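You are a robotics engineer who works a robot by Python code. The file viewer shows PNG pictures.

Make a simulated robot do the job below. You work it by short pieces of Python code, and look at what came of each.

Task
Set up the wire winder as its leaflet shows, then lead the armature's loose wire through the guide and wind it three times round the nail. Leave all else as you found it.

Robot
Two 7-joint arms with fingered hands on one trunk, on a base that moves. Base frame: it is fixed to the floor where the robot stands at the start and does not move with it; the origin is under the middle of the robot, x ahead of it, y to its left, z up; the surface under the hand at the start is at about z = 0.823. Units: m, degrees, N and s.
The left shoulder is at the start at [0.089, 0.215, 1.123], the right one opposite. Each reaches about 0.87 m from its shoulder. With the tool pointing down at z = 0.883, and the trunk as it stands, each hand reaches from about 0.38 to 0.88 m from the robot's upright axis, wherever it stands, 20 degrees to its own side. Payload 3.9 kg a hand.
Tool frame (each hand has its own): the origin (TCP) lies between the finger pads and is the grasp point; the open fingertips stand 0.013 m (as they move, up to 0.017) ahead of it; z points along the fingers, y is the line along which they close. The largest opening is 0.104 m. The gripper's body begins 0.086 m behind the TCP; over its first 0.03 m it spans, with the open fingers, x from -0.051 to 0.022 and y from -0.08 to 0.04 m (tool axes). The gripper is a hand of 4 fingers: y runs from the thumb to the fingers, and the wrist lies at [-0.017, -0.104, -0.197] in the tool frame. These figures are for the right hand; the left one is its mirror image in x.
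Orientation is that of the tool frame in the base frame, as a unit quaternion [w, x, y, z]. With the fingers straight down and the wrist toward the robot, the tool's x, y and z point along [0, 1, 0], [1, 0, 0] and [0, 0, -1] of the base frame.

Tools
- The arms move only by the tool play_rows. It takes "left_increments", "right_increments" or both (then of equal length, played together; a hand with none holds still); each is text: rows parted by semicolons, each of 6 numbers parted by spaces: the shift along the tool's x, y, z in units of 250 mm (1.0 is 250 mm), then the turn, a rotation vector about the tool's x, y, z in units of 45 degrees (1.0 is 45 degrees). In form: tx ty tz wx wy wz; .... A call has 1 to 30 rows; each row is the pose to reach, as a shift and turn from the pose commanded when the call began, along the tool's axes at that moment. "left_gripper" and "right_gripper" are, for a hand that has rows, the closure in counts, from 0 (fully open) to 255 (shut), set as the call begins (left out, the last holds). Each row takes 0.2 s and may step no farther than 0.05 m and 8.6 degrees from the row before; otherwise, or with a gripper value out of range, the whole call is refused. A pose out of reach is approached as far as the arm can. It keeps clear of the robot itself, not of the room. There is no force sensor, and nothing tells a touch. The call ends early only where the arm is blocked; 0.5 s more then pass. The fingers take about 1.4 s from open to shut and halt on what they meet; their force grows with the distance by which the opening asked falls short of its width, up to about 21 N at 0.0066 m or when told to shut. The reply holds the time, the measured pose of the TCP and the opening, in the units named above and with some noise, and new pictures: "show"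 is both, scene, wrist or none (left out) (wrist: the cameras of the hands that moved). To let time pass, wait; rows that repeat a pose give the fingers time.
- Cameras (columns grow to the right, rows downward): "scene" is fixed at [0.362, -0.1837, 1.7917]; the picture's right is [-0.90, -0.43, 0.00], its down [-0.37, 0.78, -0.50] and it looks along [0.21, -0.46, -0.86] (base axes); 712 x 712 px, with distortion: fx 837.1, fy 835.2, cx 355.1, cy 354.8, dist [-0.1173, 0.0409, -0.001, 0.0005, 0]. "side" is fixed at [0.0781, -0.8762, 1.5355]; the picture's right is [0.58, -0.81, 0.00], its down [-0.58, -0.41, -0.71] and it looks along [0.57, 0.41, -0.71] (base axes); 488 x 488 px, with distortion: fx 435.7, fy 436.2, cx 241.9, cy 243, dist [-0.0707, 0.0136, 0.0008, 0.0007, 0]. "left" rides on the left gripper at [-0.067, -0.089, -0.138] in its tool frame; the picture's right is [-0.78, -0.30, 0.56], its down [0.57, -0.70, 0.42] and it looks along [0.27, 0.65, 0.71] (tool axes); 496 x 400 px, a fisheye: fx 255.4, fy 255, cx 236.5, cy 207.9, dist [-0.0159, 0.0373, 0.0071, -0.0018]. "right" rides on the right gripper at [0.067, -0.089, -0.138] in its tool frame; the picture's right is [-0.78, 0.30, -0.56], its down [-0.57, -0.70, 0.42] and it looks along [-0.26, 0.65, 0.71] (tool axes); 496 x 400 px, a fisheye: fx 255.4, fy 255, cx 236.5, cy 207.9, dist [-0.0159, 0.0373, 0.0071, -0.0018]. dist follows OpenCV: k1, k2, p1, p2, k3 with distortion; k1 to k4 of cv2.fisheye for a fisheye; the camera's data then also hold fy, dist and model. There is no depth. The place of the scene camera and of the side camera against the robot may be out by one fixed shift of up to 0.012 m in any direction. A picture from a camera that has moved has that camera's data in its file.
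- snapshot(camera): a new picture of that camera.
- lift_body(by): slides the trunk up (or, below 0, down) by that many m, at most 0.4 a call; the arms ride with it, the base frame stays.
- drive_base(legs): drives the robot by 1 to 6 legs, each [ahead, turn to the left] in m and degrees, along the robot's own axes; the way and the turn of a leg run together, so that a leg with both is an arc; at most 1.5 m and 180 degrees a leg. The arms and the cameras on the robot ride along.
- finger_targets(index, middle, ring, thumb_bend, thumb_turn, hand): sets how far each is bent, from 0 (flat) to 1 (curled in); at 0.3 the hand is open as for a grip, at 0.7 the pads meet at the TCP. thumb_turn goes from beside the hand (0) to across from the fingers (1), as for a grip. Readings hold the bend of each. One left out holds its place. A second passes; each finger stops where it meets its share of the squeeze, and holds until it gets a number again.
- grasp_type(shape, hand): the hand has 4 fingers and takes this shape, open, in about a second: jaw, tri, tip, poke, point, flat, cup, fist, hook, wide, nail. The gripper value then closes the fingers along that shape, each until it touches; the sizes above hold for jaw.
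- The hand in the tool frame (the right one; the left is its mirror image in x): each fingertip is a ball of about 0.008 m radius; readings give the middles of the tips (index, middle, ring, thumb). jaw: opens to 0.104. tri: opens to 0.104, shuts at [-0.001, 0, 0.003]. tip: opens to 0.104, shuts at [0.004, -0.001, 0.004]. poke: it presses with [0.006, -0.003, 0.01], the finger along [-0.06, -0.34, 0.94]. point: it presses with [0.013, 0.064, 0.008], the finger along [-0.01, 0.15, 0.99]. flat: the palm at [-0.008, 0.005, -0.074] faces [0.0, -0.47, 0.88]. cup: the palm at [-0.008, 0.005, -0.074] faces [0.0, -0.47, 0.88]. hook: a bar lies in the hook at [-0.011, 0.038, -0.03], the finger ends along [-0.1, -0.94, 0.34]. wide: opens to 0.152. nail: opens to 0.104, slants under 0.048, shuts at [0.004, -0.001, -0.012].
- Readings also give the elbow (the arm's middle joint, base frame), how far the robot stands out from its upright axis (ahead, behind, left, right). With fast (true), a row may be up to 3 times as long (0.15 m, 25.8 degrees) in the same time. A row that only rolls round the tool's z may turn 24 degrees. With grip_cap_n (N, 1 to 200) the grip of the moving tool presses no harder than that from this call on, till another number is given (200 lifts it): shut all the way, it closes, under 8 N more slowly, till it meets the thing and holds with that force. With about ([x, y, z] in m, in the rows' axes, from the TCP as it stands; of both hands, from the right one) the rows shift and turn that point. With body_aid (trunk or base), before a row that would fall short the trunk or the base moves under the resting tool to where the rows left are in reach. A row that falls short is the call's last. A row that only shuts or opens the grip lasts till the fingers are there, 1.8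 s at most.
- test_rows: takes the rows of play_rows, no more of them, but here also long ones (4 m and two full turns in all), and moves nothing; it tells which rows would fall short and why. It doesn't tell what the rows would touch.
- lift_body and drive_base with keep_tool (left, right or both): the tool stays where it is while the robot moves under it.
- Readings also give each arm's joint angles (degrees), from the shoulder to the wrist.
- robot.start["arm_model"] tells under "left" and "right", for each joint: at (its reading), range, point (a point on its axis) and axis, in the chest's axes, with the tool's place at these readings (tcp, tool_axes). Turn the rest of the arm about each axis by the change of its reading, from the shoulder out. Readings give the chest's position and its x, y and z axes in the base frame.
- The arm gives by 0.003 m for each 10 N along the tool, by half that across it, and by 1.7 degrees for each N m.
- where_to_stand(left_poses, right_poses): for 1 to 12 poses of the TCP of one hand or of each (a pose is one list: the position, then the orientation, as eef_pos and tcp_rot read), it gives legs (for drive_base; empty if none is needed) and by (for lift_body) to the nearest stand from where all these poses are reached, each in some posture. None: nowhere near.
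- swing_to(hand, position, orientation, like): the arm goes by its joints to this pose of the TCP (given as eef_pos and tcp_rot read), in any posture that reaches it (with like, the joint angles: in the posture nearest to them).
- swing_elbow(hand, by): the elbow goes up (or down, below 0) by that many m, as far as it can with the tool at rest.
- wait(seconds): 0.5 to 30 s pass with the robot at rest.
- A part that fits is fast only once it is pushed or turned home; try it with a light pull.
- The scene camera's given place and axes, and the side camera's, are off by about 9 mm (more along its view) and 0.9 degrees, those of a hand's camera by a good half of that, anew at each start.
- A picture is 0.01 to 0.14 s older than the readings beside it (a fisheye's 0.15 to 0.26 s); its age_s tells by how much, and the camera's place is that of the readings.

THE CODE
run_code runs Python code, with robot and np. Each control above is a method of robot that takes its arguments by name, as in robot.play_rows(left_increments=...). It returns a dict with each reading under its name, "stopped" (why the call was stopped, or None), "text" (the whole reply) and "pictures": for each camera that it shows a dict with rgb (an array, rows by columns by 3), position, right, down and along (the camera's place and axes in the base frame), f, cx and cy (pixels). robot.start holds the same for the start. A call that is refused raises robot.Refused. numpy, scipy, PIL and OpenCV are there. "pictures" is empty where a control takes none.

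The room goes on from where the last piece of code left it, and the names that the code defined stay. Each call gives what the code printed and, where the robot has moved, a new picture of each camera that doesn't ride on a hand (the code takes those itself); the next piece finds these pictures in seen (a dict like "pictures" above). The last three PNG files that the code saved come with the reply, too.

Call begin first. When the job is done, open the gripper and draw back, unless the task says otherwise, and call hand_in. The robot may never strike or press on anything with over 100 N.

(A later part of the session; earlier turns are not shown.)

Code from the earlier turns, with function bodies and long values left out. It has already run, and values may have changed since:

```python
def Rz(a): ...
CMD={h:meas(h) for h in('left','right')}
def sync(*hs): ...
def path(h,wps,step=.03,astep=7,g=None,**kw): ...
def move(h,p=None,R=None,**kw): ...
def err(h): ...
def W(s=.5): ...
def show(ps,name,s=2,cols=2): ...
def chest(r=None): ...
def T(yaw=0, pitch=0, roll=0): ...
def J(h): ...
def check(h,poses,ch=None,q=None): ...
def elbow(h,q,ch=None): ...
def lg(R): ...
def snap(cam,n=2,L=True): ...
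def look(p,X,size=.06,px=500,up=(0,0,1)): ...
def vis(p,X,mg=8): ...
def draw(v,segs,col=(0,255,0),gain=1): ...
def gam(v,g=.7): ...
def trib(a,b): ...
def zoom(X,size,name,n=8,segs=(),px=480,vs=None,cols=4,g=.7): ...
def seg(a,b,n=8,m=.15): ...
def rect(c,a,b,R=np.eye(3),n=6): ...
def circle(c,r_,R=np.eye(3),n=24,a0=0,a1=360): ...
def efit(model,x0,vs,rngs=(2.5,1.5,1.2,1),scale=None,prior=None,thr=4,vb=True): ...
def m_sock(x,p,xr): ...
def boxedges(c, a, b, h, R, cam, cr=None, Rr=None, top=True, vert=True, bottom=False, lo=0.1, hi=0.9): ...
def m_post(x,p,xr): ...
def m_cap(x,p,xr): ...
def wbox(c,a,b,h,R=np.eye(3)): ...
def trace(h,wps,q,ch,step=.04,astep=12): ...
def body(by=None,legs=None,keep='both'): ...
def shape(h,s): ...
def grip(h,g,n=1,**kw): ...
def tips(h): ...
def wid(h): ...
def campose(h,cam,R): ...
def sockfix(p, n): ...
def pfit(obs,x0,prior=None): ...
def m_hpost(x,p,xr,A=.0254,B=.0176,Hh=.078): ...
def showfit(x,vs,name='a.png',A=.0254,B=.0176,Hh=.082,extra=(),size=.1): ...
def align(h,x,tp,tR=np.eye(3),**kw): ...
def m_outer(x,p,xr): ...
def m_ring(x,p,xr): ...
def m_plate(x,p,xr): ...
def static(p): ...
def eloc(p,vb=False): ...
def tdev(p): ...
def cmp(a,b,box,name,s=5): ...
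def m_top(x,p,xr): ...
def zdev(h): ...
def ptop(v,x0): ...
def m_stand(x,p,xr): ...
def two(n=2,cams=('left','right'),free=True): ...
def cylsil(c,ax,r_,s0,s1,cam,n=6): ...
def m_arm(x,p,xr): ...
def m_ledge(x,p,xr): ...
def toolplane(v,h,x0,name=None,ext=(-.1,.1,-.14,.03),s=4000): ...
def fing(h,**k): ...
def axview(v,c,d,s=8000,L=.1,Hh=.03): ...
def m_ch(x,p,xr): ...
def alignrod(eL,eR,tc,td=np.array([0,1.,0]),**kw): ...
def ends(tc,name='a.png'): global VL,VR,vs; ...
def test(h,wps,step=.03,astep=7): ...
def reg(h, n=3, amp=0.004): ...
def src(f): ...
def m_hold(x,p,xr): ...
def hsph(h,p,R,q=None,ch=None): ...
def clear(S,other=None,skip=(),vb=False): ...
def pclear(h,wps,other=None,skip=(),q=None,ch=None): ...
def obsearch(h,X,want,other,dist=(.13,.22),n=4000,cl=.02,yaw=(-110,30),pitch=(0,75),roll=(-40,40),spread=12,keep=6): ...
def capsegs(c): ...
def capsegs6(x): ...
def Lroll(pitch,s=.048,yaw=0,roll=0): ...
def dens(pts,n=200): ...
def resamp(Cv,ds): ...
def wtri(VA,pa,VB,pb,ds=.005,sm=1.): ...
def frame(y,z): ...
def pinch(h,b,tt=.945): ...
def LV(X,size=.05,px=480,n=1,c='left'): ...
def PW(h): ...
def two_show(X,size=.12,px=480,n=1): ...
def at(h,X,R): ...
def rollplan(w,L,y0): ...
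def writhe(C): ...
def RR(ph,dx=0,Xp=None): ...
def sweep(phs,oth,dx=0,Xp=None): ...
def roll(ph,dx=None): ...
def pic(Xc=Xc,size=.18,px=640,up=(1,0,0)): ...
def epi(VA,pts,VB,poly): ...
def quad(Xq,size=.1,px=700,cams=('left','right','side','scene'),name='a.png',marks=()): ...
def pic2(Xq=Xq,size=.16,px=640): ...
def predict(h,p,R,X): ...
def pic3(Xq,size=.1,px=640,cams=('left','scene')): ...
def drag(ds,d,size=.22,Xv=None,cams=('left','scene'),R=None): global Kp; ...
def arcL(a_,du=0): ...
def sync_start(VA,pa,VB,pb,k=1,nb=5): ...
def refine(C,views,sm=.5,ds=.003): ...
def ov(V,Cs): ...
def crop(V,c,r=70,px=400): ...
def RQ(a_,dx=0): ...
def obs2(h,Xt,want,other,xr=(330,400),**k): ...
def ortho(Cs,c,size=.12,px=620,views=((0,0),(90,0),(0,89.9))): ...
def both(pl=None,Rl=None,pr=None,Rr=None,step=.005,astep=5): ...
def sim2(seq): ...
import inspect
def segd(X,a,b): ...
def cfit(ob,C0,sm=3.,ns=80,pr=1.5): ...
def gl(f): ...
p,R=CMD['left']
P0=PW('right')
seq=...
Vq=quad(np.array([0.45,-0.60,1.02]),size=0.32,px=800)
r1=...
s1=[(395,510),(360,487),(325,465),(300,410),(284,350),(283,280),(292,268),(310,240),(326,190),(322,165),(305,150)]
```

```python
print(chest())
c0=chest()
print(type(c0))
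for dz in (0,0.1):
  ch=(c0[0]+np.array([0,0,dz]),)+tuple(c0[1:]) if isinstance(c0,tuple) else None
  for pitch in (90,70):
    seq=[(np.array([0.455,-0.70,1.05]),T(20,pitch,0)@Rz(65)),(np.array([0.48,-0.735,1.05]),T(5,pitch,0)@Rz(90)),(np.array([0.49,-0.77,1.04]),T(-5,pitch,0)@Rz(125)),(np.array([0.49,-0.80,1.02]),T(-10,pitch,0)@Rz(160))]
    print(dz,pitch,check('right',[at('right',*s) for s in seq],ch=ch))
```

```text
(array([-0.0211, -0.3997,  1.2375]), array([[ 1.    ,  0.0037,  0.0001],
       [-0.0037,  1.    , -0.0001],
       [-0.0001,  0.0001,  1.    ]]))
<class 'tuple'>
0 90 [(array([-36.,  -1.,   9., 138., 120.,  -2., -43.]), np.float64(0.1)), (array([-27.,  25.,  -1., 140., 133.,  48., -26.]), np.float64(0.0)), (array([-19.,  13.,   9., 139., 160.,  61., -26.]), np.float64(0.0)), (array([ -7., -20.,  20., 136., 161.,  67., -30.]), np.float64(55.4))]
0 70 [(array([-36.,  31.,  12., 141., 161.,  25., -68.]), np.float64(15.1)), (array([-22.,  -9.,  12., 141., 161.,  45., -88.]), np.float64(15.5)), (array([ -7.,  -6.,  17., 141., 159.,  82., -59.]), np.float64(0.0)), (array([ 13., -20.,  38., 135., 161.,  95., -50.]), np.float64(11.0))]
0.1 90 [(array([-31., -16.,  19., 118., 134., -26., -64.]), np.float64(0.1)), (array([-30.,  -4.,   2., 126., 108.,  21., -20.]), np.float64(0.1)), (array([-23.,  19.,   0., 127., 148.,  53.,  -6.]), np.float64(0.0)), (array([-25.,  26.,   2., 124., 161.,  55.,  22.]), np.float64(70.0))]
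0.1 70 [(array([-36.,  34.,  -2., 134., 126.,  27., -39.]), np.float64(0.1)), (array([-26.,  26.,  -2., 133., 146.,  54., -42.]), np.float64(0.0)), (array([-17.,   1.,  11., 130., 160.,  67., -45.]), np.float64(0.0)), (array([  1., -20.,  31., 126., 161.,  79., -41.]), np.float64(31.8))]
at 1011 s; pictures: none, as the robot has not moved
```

```python
body(by=0.1)
seq=[(np.array([0.455,-0.70,1.05]),T(20,90,0)@Rz(65)),(np.array([0.48,-0.725,1.05]),T(5,90,0)@Rz(92))]
path('right',[at('right',*s) for s in seq],step=0.006,astep=5)
print(J('right'),err('right'))
Vq=quad(np.array([0.47,-0.65,1.06]),size=0.36,px=800)
```

```text
None [-0.0204 -0.3987  1.3354] (array([ 0.5,  1.5, -2.5]), array([ 0.08, -0.17,  0.12])) (array([-0.8, -0.2, -0.6]), array([ 0.28, -0.33, -0.28])) [8.6, 38.5, 8.9, 124.5, 91.9, -93.7, 13.0] [-31.4, 1.5, 17.5, 110.1, 149.1, -42.5, -76.1]
NOTE right hand out of reach, approached as far as the arm can : row 9 (row 9: the arm would meet the robot's body; short by 0.006 m and 6.0 degrees)
STOPPED None
Traceback (most recent call last):
  File "code250", line 3, in <module>
    path('right',[at('right',*s) for s in seq],step=0.006,astep=5)
    ~~~~^^^^^^^^^^^^^^^^^^^^^^^^^^^^^^^^^^^^^^^^^^^^^^^^^^^^^^^^^^
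  File "code5", line 40, in path
    return play({h:interp(*CMD[h],wps,step,astep)},grip=None if g is None else {h:g},**kw)
  File "code8", line 15, in play
    raise Short(str(r['stopped']))
Short: None
at 1015 s; pictures: scene, side
```

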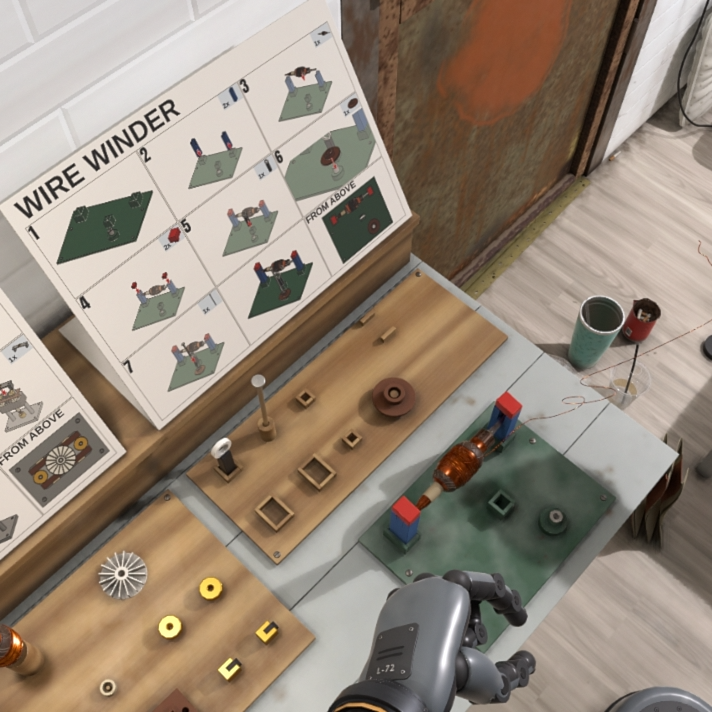

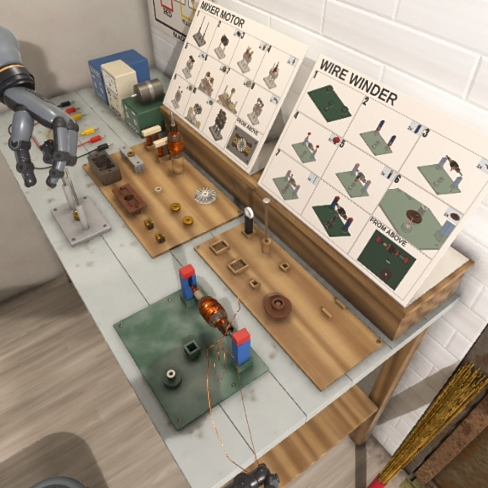

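```python
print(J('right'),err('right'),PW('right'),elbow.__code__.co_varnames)
print(CMD['right'])
Vq=quad(np.array([0.47,-0.65,1.08]),size=0.36,px=800)
```

```text
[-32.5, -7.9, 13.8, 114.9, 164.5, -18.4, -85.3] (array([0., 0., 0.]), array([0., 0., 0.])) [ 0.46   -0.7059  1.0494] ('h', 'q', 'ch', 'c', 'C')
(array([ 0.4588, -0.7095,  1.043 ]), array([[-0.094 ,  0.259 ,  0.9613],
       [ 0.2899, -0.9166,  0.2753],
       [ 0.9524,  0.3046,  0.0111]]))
at 1015 s; pictures: a.png
```

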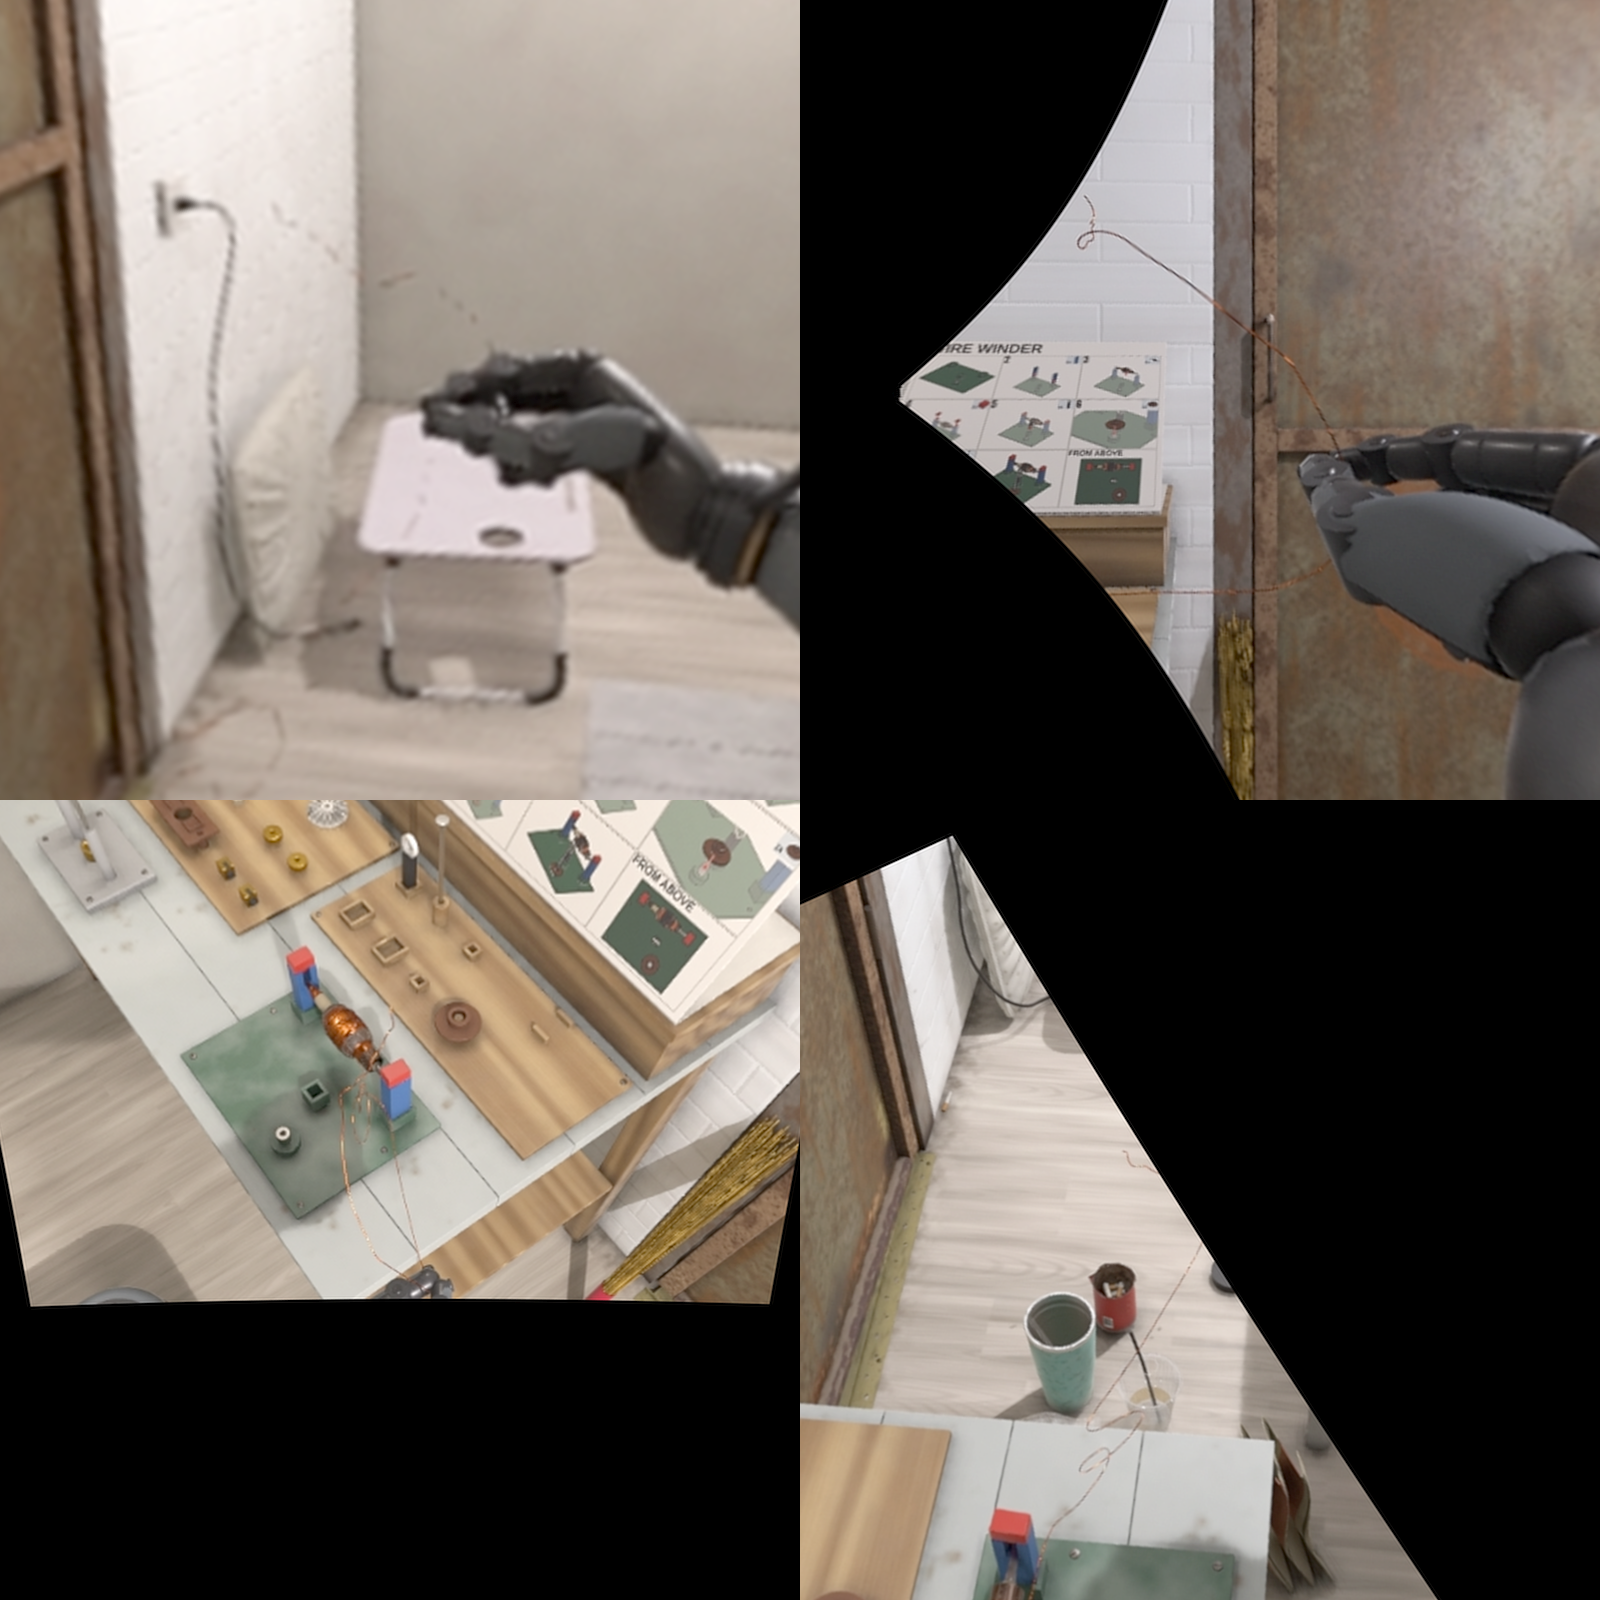

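```python
r=robot.swing_elbow(hand='right',by=0.06)
print(r['text'][:600])
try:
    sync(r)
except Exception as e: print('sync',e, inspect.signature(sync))
W(0.5)
print(J('right'),err('right'))
seq=[(np.array([0.48,-0.725,1.05]),T(5,90,0)@Rz(92)),(np.array([0.49,-0.76,1.04]),T(-5,90,0)@Rz(125))]
print(check('right',[at('right',*s) for s in seq]))
test('right',[at('right',*s) for s in seq],step=0.01,astep=6)
```

```text
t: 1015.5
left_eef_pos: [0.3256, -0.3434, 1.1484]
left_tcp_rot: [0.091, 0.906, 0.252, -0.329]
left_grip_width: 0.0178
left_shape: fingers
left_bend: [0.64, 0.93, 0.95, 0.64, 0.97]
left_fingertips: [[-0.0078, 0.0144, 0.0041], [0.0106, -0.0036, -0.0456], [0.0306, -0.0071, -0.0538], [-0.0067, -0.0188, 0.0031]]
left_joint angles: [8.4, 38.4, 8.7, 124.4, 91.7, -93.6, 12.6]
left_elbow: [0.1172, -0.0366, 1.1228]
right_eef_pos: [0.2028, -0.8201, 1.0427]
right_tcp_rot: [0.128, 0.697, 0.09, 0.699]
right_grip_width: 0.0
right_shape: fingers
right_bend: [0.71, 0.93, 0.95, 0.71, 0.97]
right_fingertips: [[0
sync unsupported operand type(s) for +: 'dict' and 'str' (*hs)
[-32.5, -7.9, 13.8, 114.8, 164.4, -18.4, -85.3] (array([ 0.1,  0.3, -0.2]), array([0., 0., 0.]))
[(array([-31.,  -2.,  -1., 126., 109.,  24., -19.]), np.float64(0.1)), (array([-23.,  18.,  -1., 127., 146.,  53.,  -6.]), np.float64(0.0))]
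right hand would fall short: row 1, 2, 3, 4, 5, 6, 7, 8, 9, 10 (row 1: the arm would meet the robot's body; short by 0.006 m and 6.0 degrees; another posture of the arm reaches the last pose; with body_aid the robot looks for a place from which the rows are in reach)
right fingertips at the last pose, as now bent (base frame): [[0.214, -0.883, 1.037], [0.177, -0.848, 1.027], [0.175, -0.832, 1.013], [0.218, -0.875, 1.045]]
at 1016 s; pictures: scene, side
```

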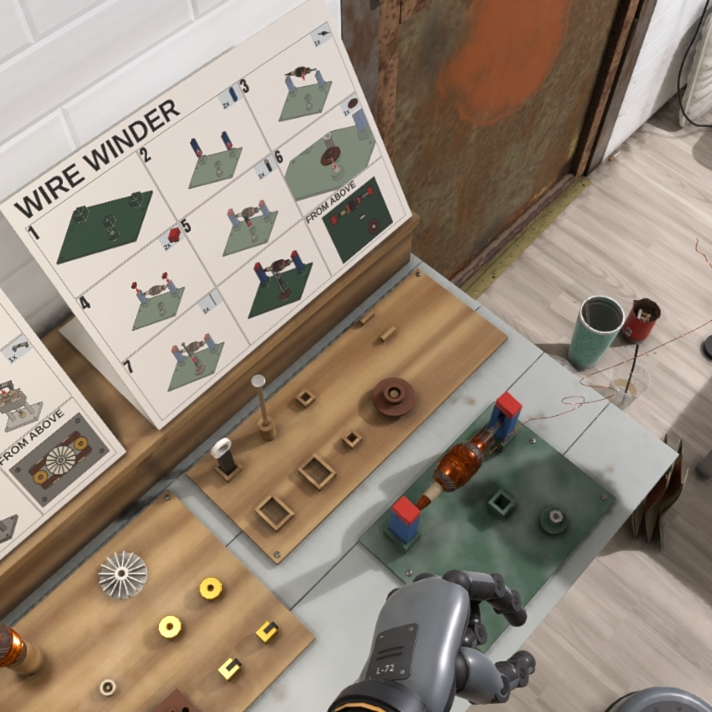

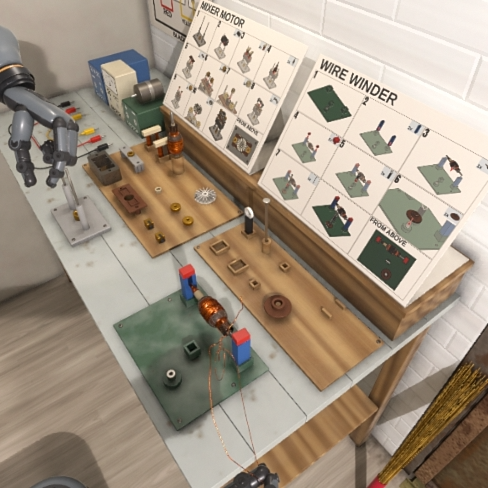

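```python
import io,contextlib
def tq(h,wps,step=0.01,astep=6):
    b=io.StringIO()
    with contextlib.redirect_stdout(b): test(h,wps,step=step,astep=astep)
    return b.getvalue().split('\n')[0][:200]
for pt in (100,110,120):
  for yw in (15,0):
    seq=[(np.array([0.465,-0.71,1.05]),T(15,pt,0)@Rz(68)),(np.array([0.48,-0.725,1.05]),T(yw,pt,0)@Rz(92)),(np.array([0.49,-0.76,1.04]),T(yw-5,pt-5,0)@Rz(125))]
    w_=[at('right',*s) for s in seq]
    print(pt,yw,check('right',w_),tq('right',w_))
```

```text
100 15 [(array([-24., -20.,  24., 108., 150., -35., -77.]), np.float64(0.0)), (array([-27., -18.,  17., 119., 125., -12., -33.]), np.float64(0.0)), (array([-22.,  55., -11., 126., 151.,  49.,  25.]), np.float64(0.0))] right hand would fall short: row 1, 2, 3, 4, 5, 6, 7, 8, 9, 10, 11, 12 (row 1: the arm would meet the robot's body; short by 0.004 m and 5.0 degrees; another posture of the arm reaches the last pose; 
100 0 [(array([-24., -20.,  24., 108., 150., -35., -77.]), np.float64(0.0)), (array([-26., -20.,  20., 114., 161., -12., -72.]), np.float64(37.0)), (array([-24.,  10.,   1., 126., 140.,  44.,  -5.]), np.float64(0.1))] right hand would fall short: row 1, 2, 3, 4, 5, 6, 7, 8, 9, 10, 11, 12, 13 (row 1: the arm would meet the robot's body; short by 0.004 m and 5.0 degrees; another posture of the arm reaches the last po
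110 15 [(array([-18., -20.,  28.,  97., 158., -47., -80.]), np.float64(0.0)), (array([-22., -20.,  24., 108., 146., -26., -49.]), np.float64(0.0)), (array([-27.,  30.,  -3., 122., 134.,  30.,  22.]), np.float64(0.1))] right hand would fall short: row 1, 2, 3, 4, 5, 6, 7, 8, 9, 10, 11 (row 1: the arm would meet the robot's body; short by 0.002 m and 5.0 degrees; another posture of the arm reaches the last pose; with
110 0 [(array([-18., -20.,  28.,  97., 158., -47., -80.]), np.float64(0.0)), (array([-20., -20.,  25., 105., 161., -25., -67.]), np.float64(46.2)), (array([-25.,  -0.,   2., 122., 122.,  29.,   7.]), np.float64(0.1))] right hand would fall short: row 1, 2, 3, 4, 5, 6, 7, 8, 9, 10, 11, 12, 13, 14 (row 1: the arm would meet the robot's body; short by 0.002 m and 5.0 degrees; another posture of the arm reaches the las
120 15 [(array([-11., -20.,  34.,  87., 161., -59., -78.]), np.float64(3.3)), (array([-16., -20.,  28.,  98., 156., -39., -54.]), np.float64(0.0)), (array([-26.,  -2.,  11., 116., 122.,   1.,  15.]), np.float64(0.1))] right hand would fall short: row 1, 2, 3, 4, 5, 6, 7, 8, 9, 10, 11, 12 (row 1: the arm would meet the robot's body; short by 0.002 m and 6.0 degrees; another posture of the arm reaches the last pose; 
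120 0 [(array([-11., -20.,  34.,  87., 161., -59., -78.]), np.float64(3.3)), (array([-11., -20.,  34.,  92., 161., -42., -64.]), np.float64(52.9)), (array([-21., -20.,  22., 110., 161.,  -7., -38.]), np.float64(15.1))] right hand would fall short: row 1, 2, 3, 4, 5, 6, 7, 8, 9, 10, 11, 12, 13, 14, 15 (row 1: the arm would meet the robot's body; short by 0.002 m and 6.0 degrees; another posture of the arm reaches the
at 1016 s; pictures: scene, side
```

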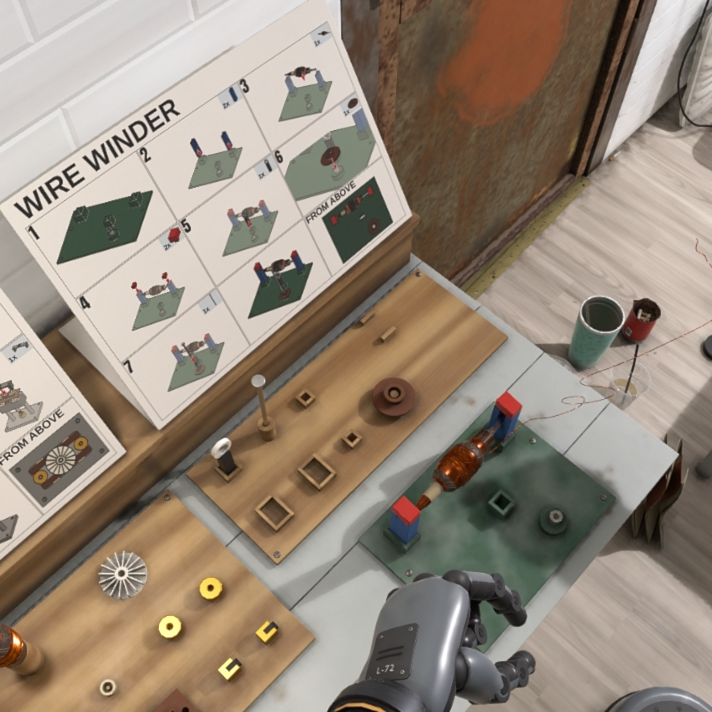

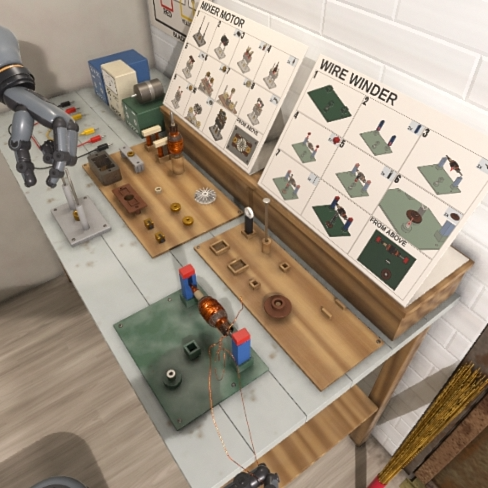

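```python
for yw,pt,rl in ((20,90,72),(25,90,80),(30,90,90),(35,90,100),(30,80,90),(40,90,120)):
    seq=[(np.array([0.455,-0.72,1.05]),T(22,90,0)@Rz(70)),(np.array([0.45,-0.77,1.055]),T(yw,pt,0)@Rz(rl))]
    w_=[at('right',*s) for s in seq]
    print(yw,pt,rl,check('right',w_),tq('right',w_))
```

```text
20 90 72 [(array([-31., -11.,  19., 120., 129., -22., -51.]), np.float64(0.1)), (array([-29.,  -9.,  24., 120., 122., -20., -39.]), np.float64(0.1))] every row is in reach
25 90 80 [(array([-31., -11.,  19., 120., 129., -22., -51.]), np.float64(0.1)), (array([-32.,   1.,  19., 122., 113., -13., -17.]), np.float64(0.0))] every row is in reach
30 90 90 [(array([-31., -11.,  19., 120., 129., -22., -51.]), np.float64(0.1)), (array([-37.,  25.,  10., 124., 116.,   2.,   4.]), np.float64(0.1))] every row is in reach
35 90 100 [(array([-31., -11.,  19., 120., 129., -22., -51.]), np.float64(0.1)), (array([-39.,  46.,   6., 125., 122.,  11.,  21.]), np.float64(0.1))] every row is in reach
30 80 90 [(array([-31., -11.,  19., 120., 129., -22., -51.]), np.float64(0.1)), (array([-39.,  61.,   1., 129., 129.,  30.,  10.]), np.float64(0.1))] every row is in reach
40 90 120 [(array([-31., -11.,  19., 120., 129., -22., -51.]), np.float64(0.1)), (array([-40.,  84.,  -2., 127., 126.,  25.,  60.]), np.float64(0.1))] every row is in reach
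at 1016 s; pictures: scene, side
```

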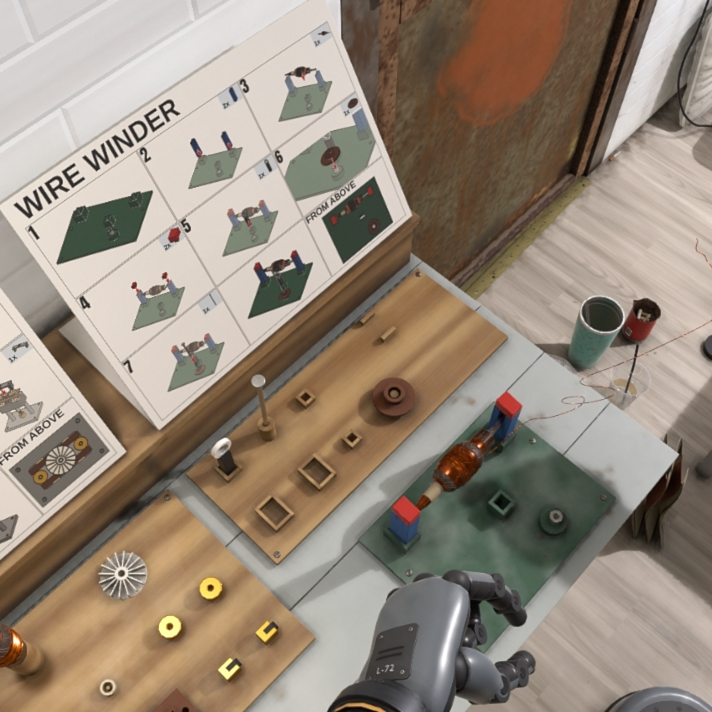

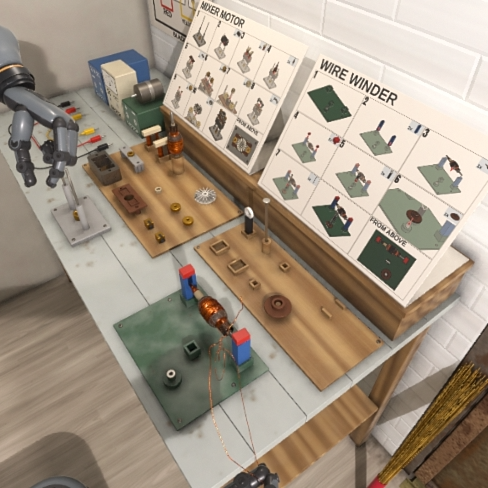

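```python
seq=[(np.array([0.457,-0.72,1.05]),T(22,90,0)@Rz(70)),(np.array([0.457,-0.745,1.05]),T(30,88,0)@Rz(92))]
w_=[at('right',*s) for s in seq]
print(tq('right',w_))
path('right',w_,step=0.005,astep=4)
move('left',np.array([0.40,-0.46,1.2]),T(-45,10,-35),step=0.03)
print(J('right'),err('right'))
Vq=quad(np.array([0.47,-0.68,1.06]),size=0.36,px=800)
```

```text
every row is in reach
[-35.6, 26.0, 11.7, 119.8, 165.0, 0.2, -43.5] (array([0.2, 0.5, 0.2]), array([-0.02, -0.18, -0.  ]))
at 1022 s; pictures: scene, side, a.png
```

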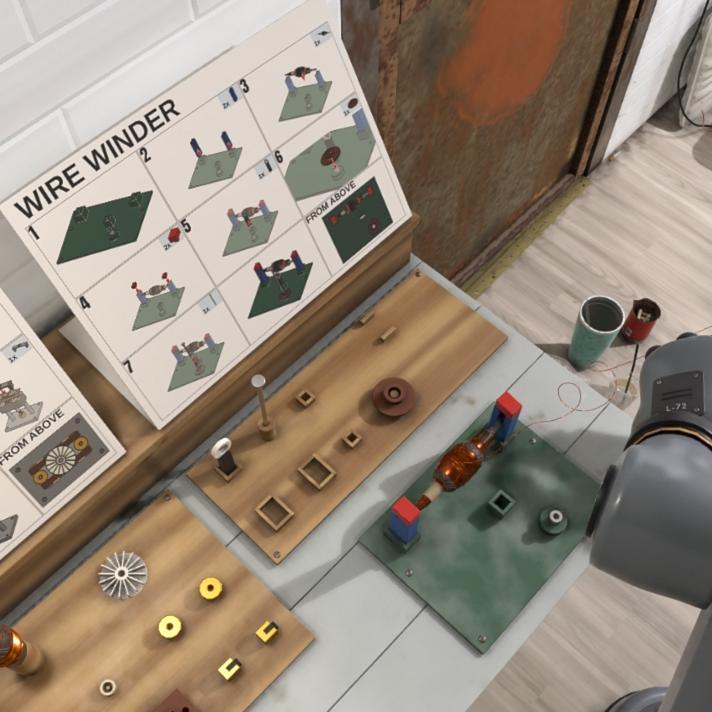

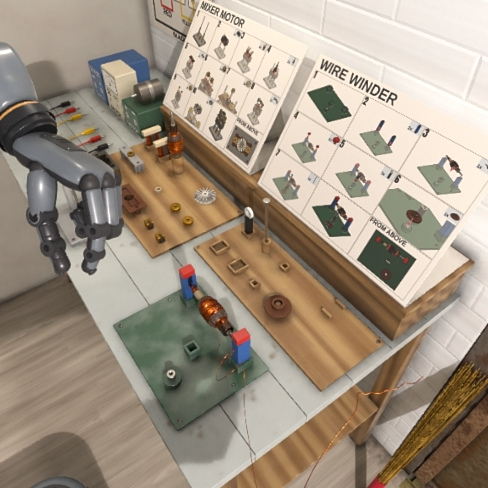

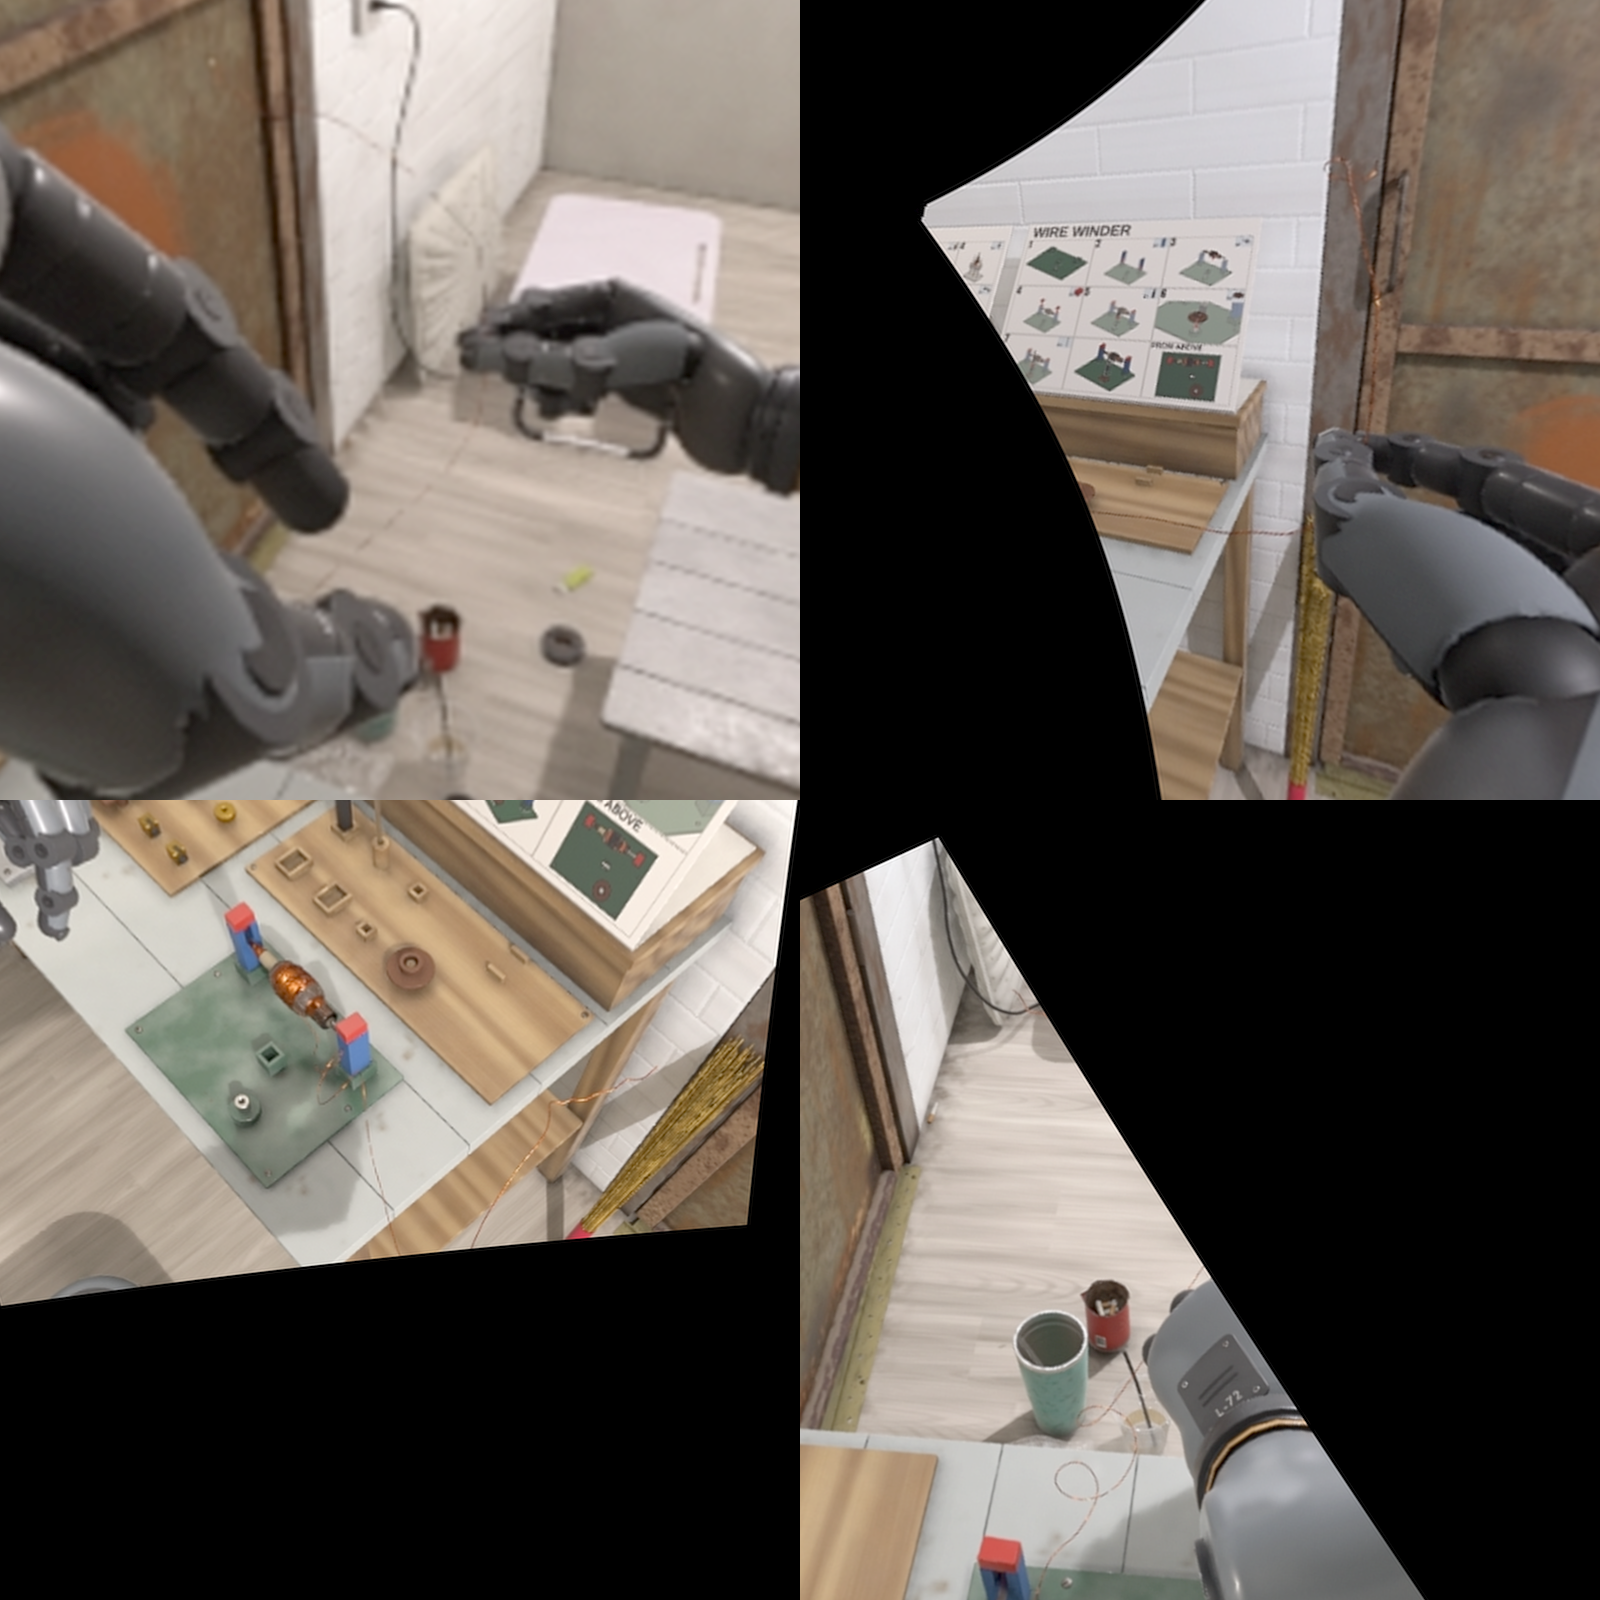

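```python
for yw,pt,rl in ((30,85,120),(20,85,120),(20,75,125),(10,80,125),(30,70,130),(20,90,135),(15,75,145)):
    seq=[(np.array([0.457,-0.755,1.048]),T(30,84,0)@Rz(100)),(np.array([0.46,-0.775,1.04]),T(yw,pt,0)@Rz(rl))]
    w_=[at('right',*s) for s in seq]
    print(yw,pt,rl,check('right',w_),tq('right',w_))
```

```text
30 85 120 [(array([-33.,  70.,  -8., 129., 134.,  37.,  22.]), np.float64(0.1)), (array([-10.,  98., -35., 130., 146.,  44.,  55.]), np.float64(0.0))] every row is in reach
20 85 120 [(array([-33.,  70.,  -8., 129., 134.,  37.,  22.]), np.float64(0.1)), (array([-13.,  91., -29., 131., 157.,  53.,  45.]), np.float64(0.0))] every row is in reach
20 75 125 [(array([-33.,  70.,  -8., 129., 134.,  37.,  22.]), np.float64(0.1)), (array([  95.,   95., -144.,  133.,  161.,   56.,   64.]), np.float64(20.4))] right hand would fall short: row 6, 7 (row 6: joint 5 at its end (1 is at the shoulder); short by 0.003 m and 4.0 degrees; another posture of the arm reaches the last pose; with body_aid the robot loo
10 80 125 [(array([-33.,  70.,  -8., 129., 134.,  37.,  22.]), np.float64(0.1)), (array([-32.,  71.,  -5., 132., 161.,  59.,  25.]), np.float64(63.5))] right hand would fall short: row 8 (row 8: joint 5 at its end (1 is at the shoulder); short by 0.003 m and 8.0 degrees; another posture of the arm reaches the last pose; with body_aid the robot looks 
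30 70 130 [(array([-33.,  70.,  -8., 129., 134.,  37.,  22.]), np.float64(0.1)), (array([  97.,  103., -144.,  130.,  161.,   38.,   56.]), np.float64(26.1))] right hand would fall short: row 8 (row 8: joint 3, 5 at its end (1 is at the shoulder); short by 0.003 m and 6.0 degrees; another posture of the arm reaches the last pose; with body_aid the robot loo
20 90 135 [(array([-33.,  70.,  -8., 129., 134.,  37.,  22.]), np.float64(0.1)), (array([ -2.,  98., -41., 132., 157.,  48.,  65.]), np.float64(0.0))] every row is in reach
15 75 145 [(array([-33.,  70.,  -8., 129., 134.,  37.,  22.]), np.float64(0.1)), (array([  95.,   98., -144.,  132.,  161.,   45.,   82.]), np.float64(51.6))] right hand would fall short: row 7, 9, 10, 11 (row 7: joint 5 at its end (1 is at the shoulder); short by 0.001 m and 4.0 degrees; another posture of the arm reaches the last pose; with body_aid the r
at 1022 s; pictures: scene, side
```

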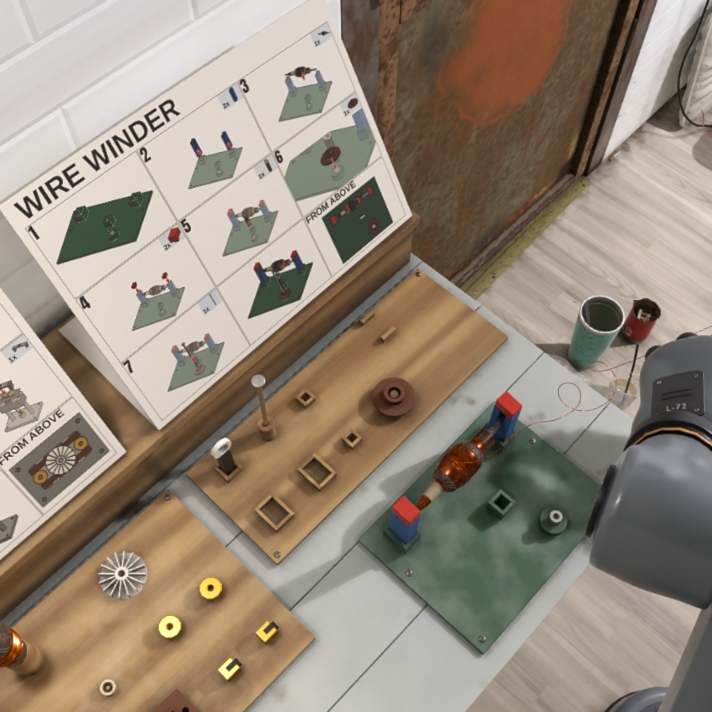

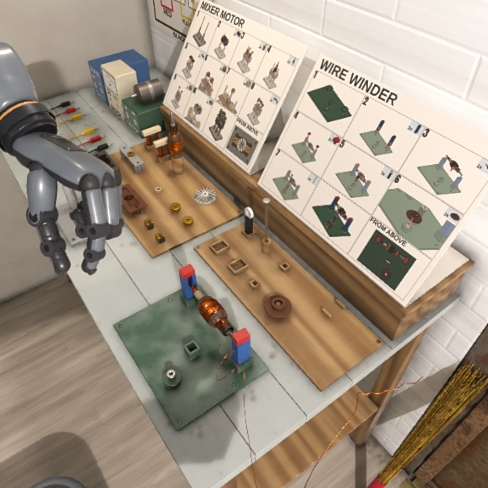

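```python
move('left',np.array([0.42,-0.25,1.17]),T(-45,10,-35),step=0.03)
seq=[(np.array([0.457,-0.755,1.048]),T(30,86,0)@Rz(100)),(np.array([0.46,-0.78,1.04]),T(20,90,0)@Rz(130))]
path('right',[at('right',*s) for s in seq],step=0.005,astep=4)
print(J('right'),err('right'))
Vq=quad(np.array([0.48,-0.70,1.03]),size=0.36,px=800)
```

```text
[-34.2, 68.8, 0.3, 127.6, 164.3, 34.1, 28.1] (array([ 0.5, -0.1, -0.8]), array([-0.06, -0.31, -0.24]))
at 1027 s; pictures: scene, side, a.png
```

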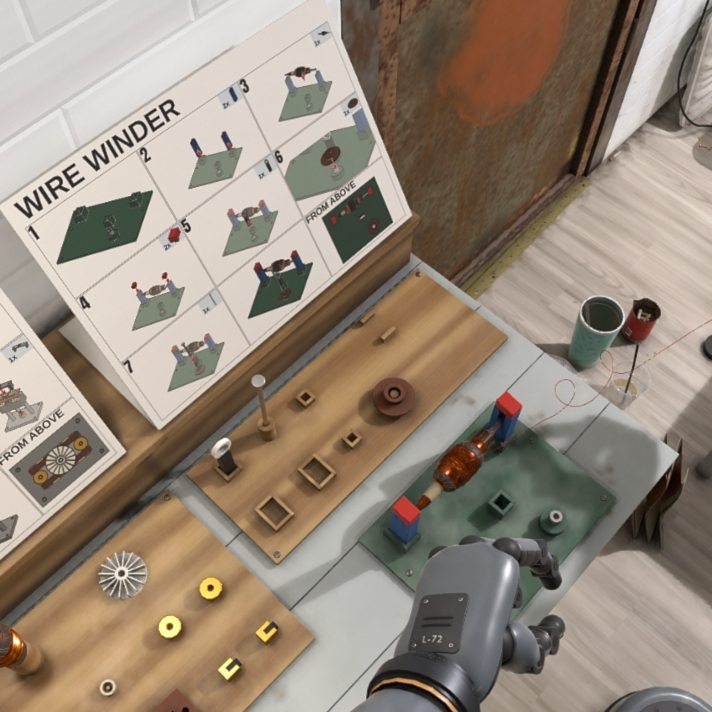

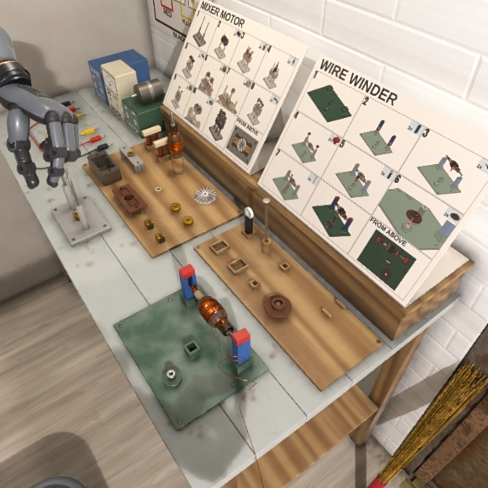

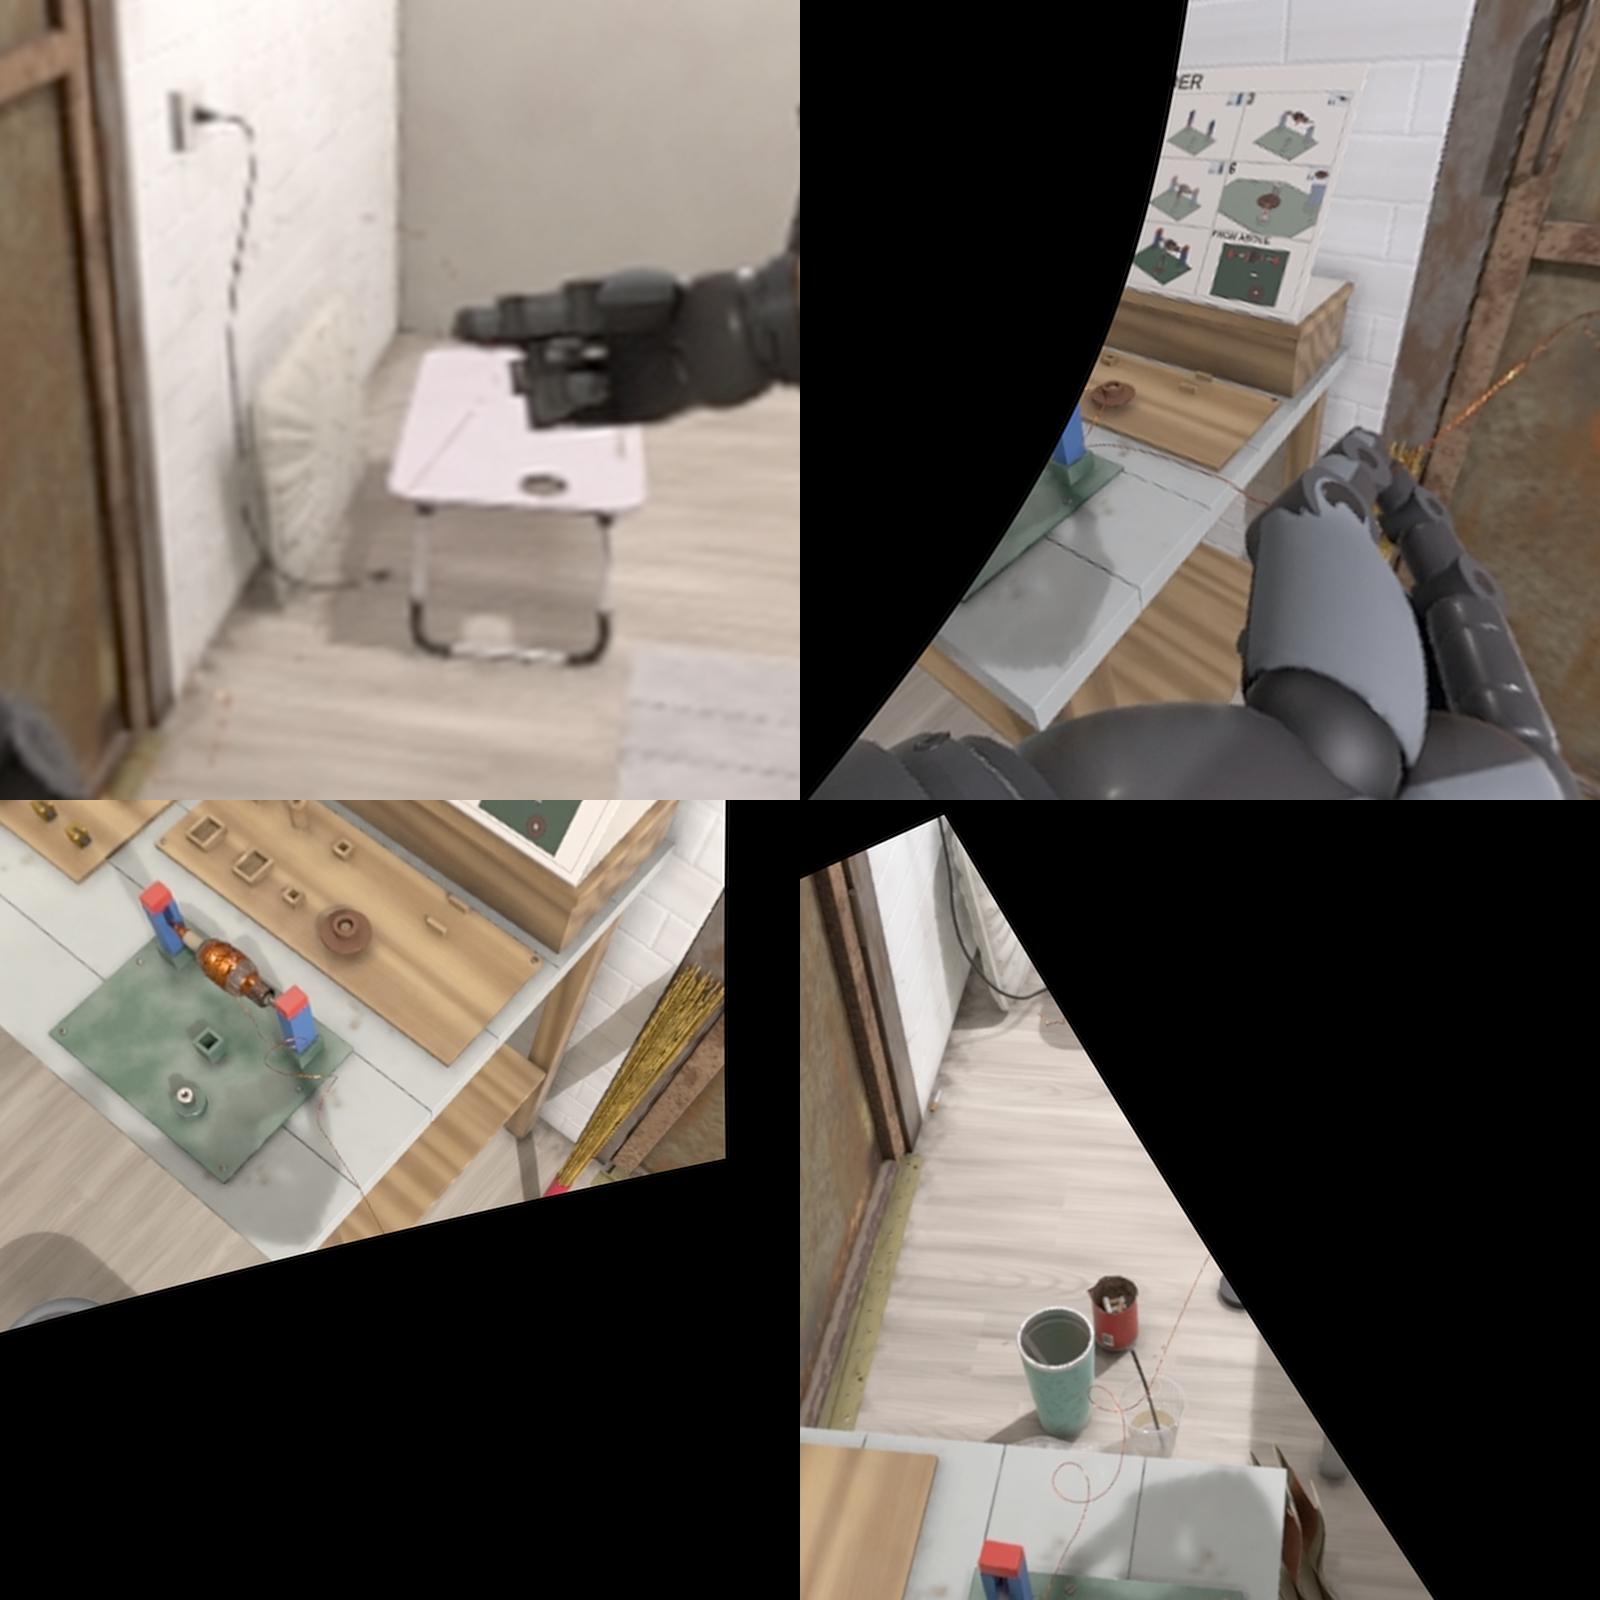

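```python
Vq=quad(np.array([0.50,-0.84,1.08]),size=0.25,px=800,cams=('right','left'))
vr=snap('right'); 
print(type(vr))
try:
    show([vr],'b.png',s=2,cols=1)
except Exception as e: print(e)
```

```text
<class 'dict'>
at 1027 s; pictures: a.png, b.png
```

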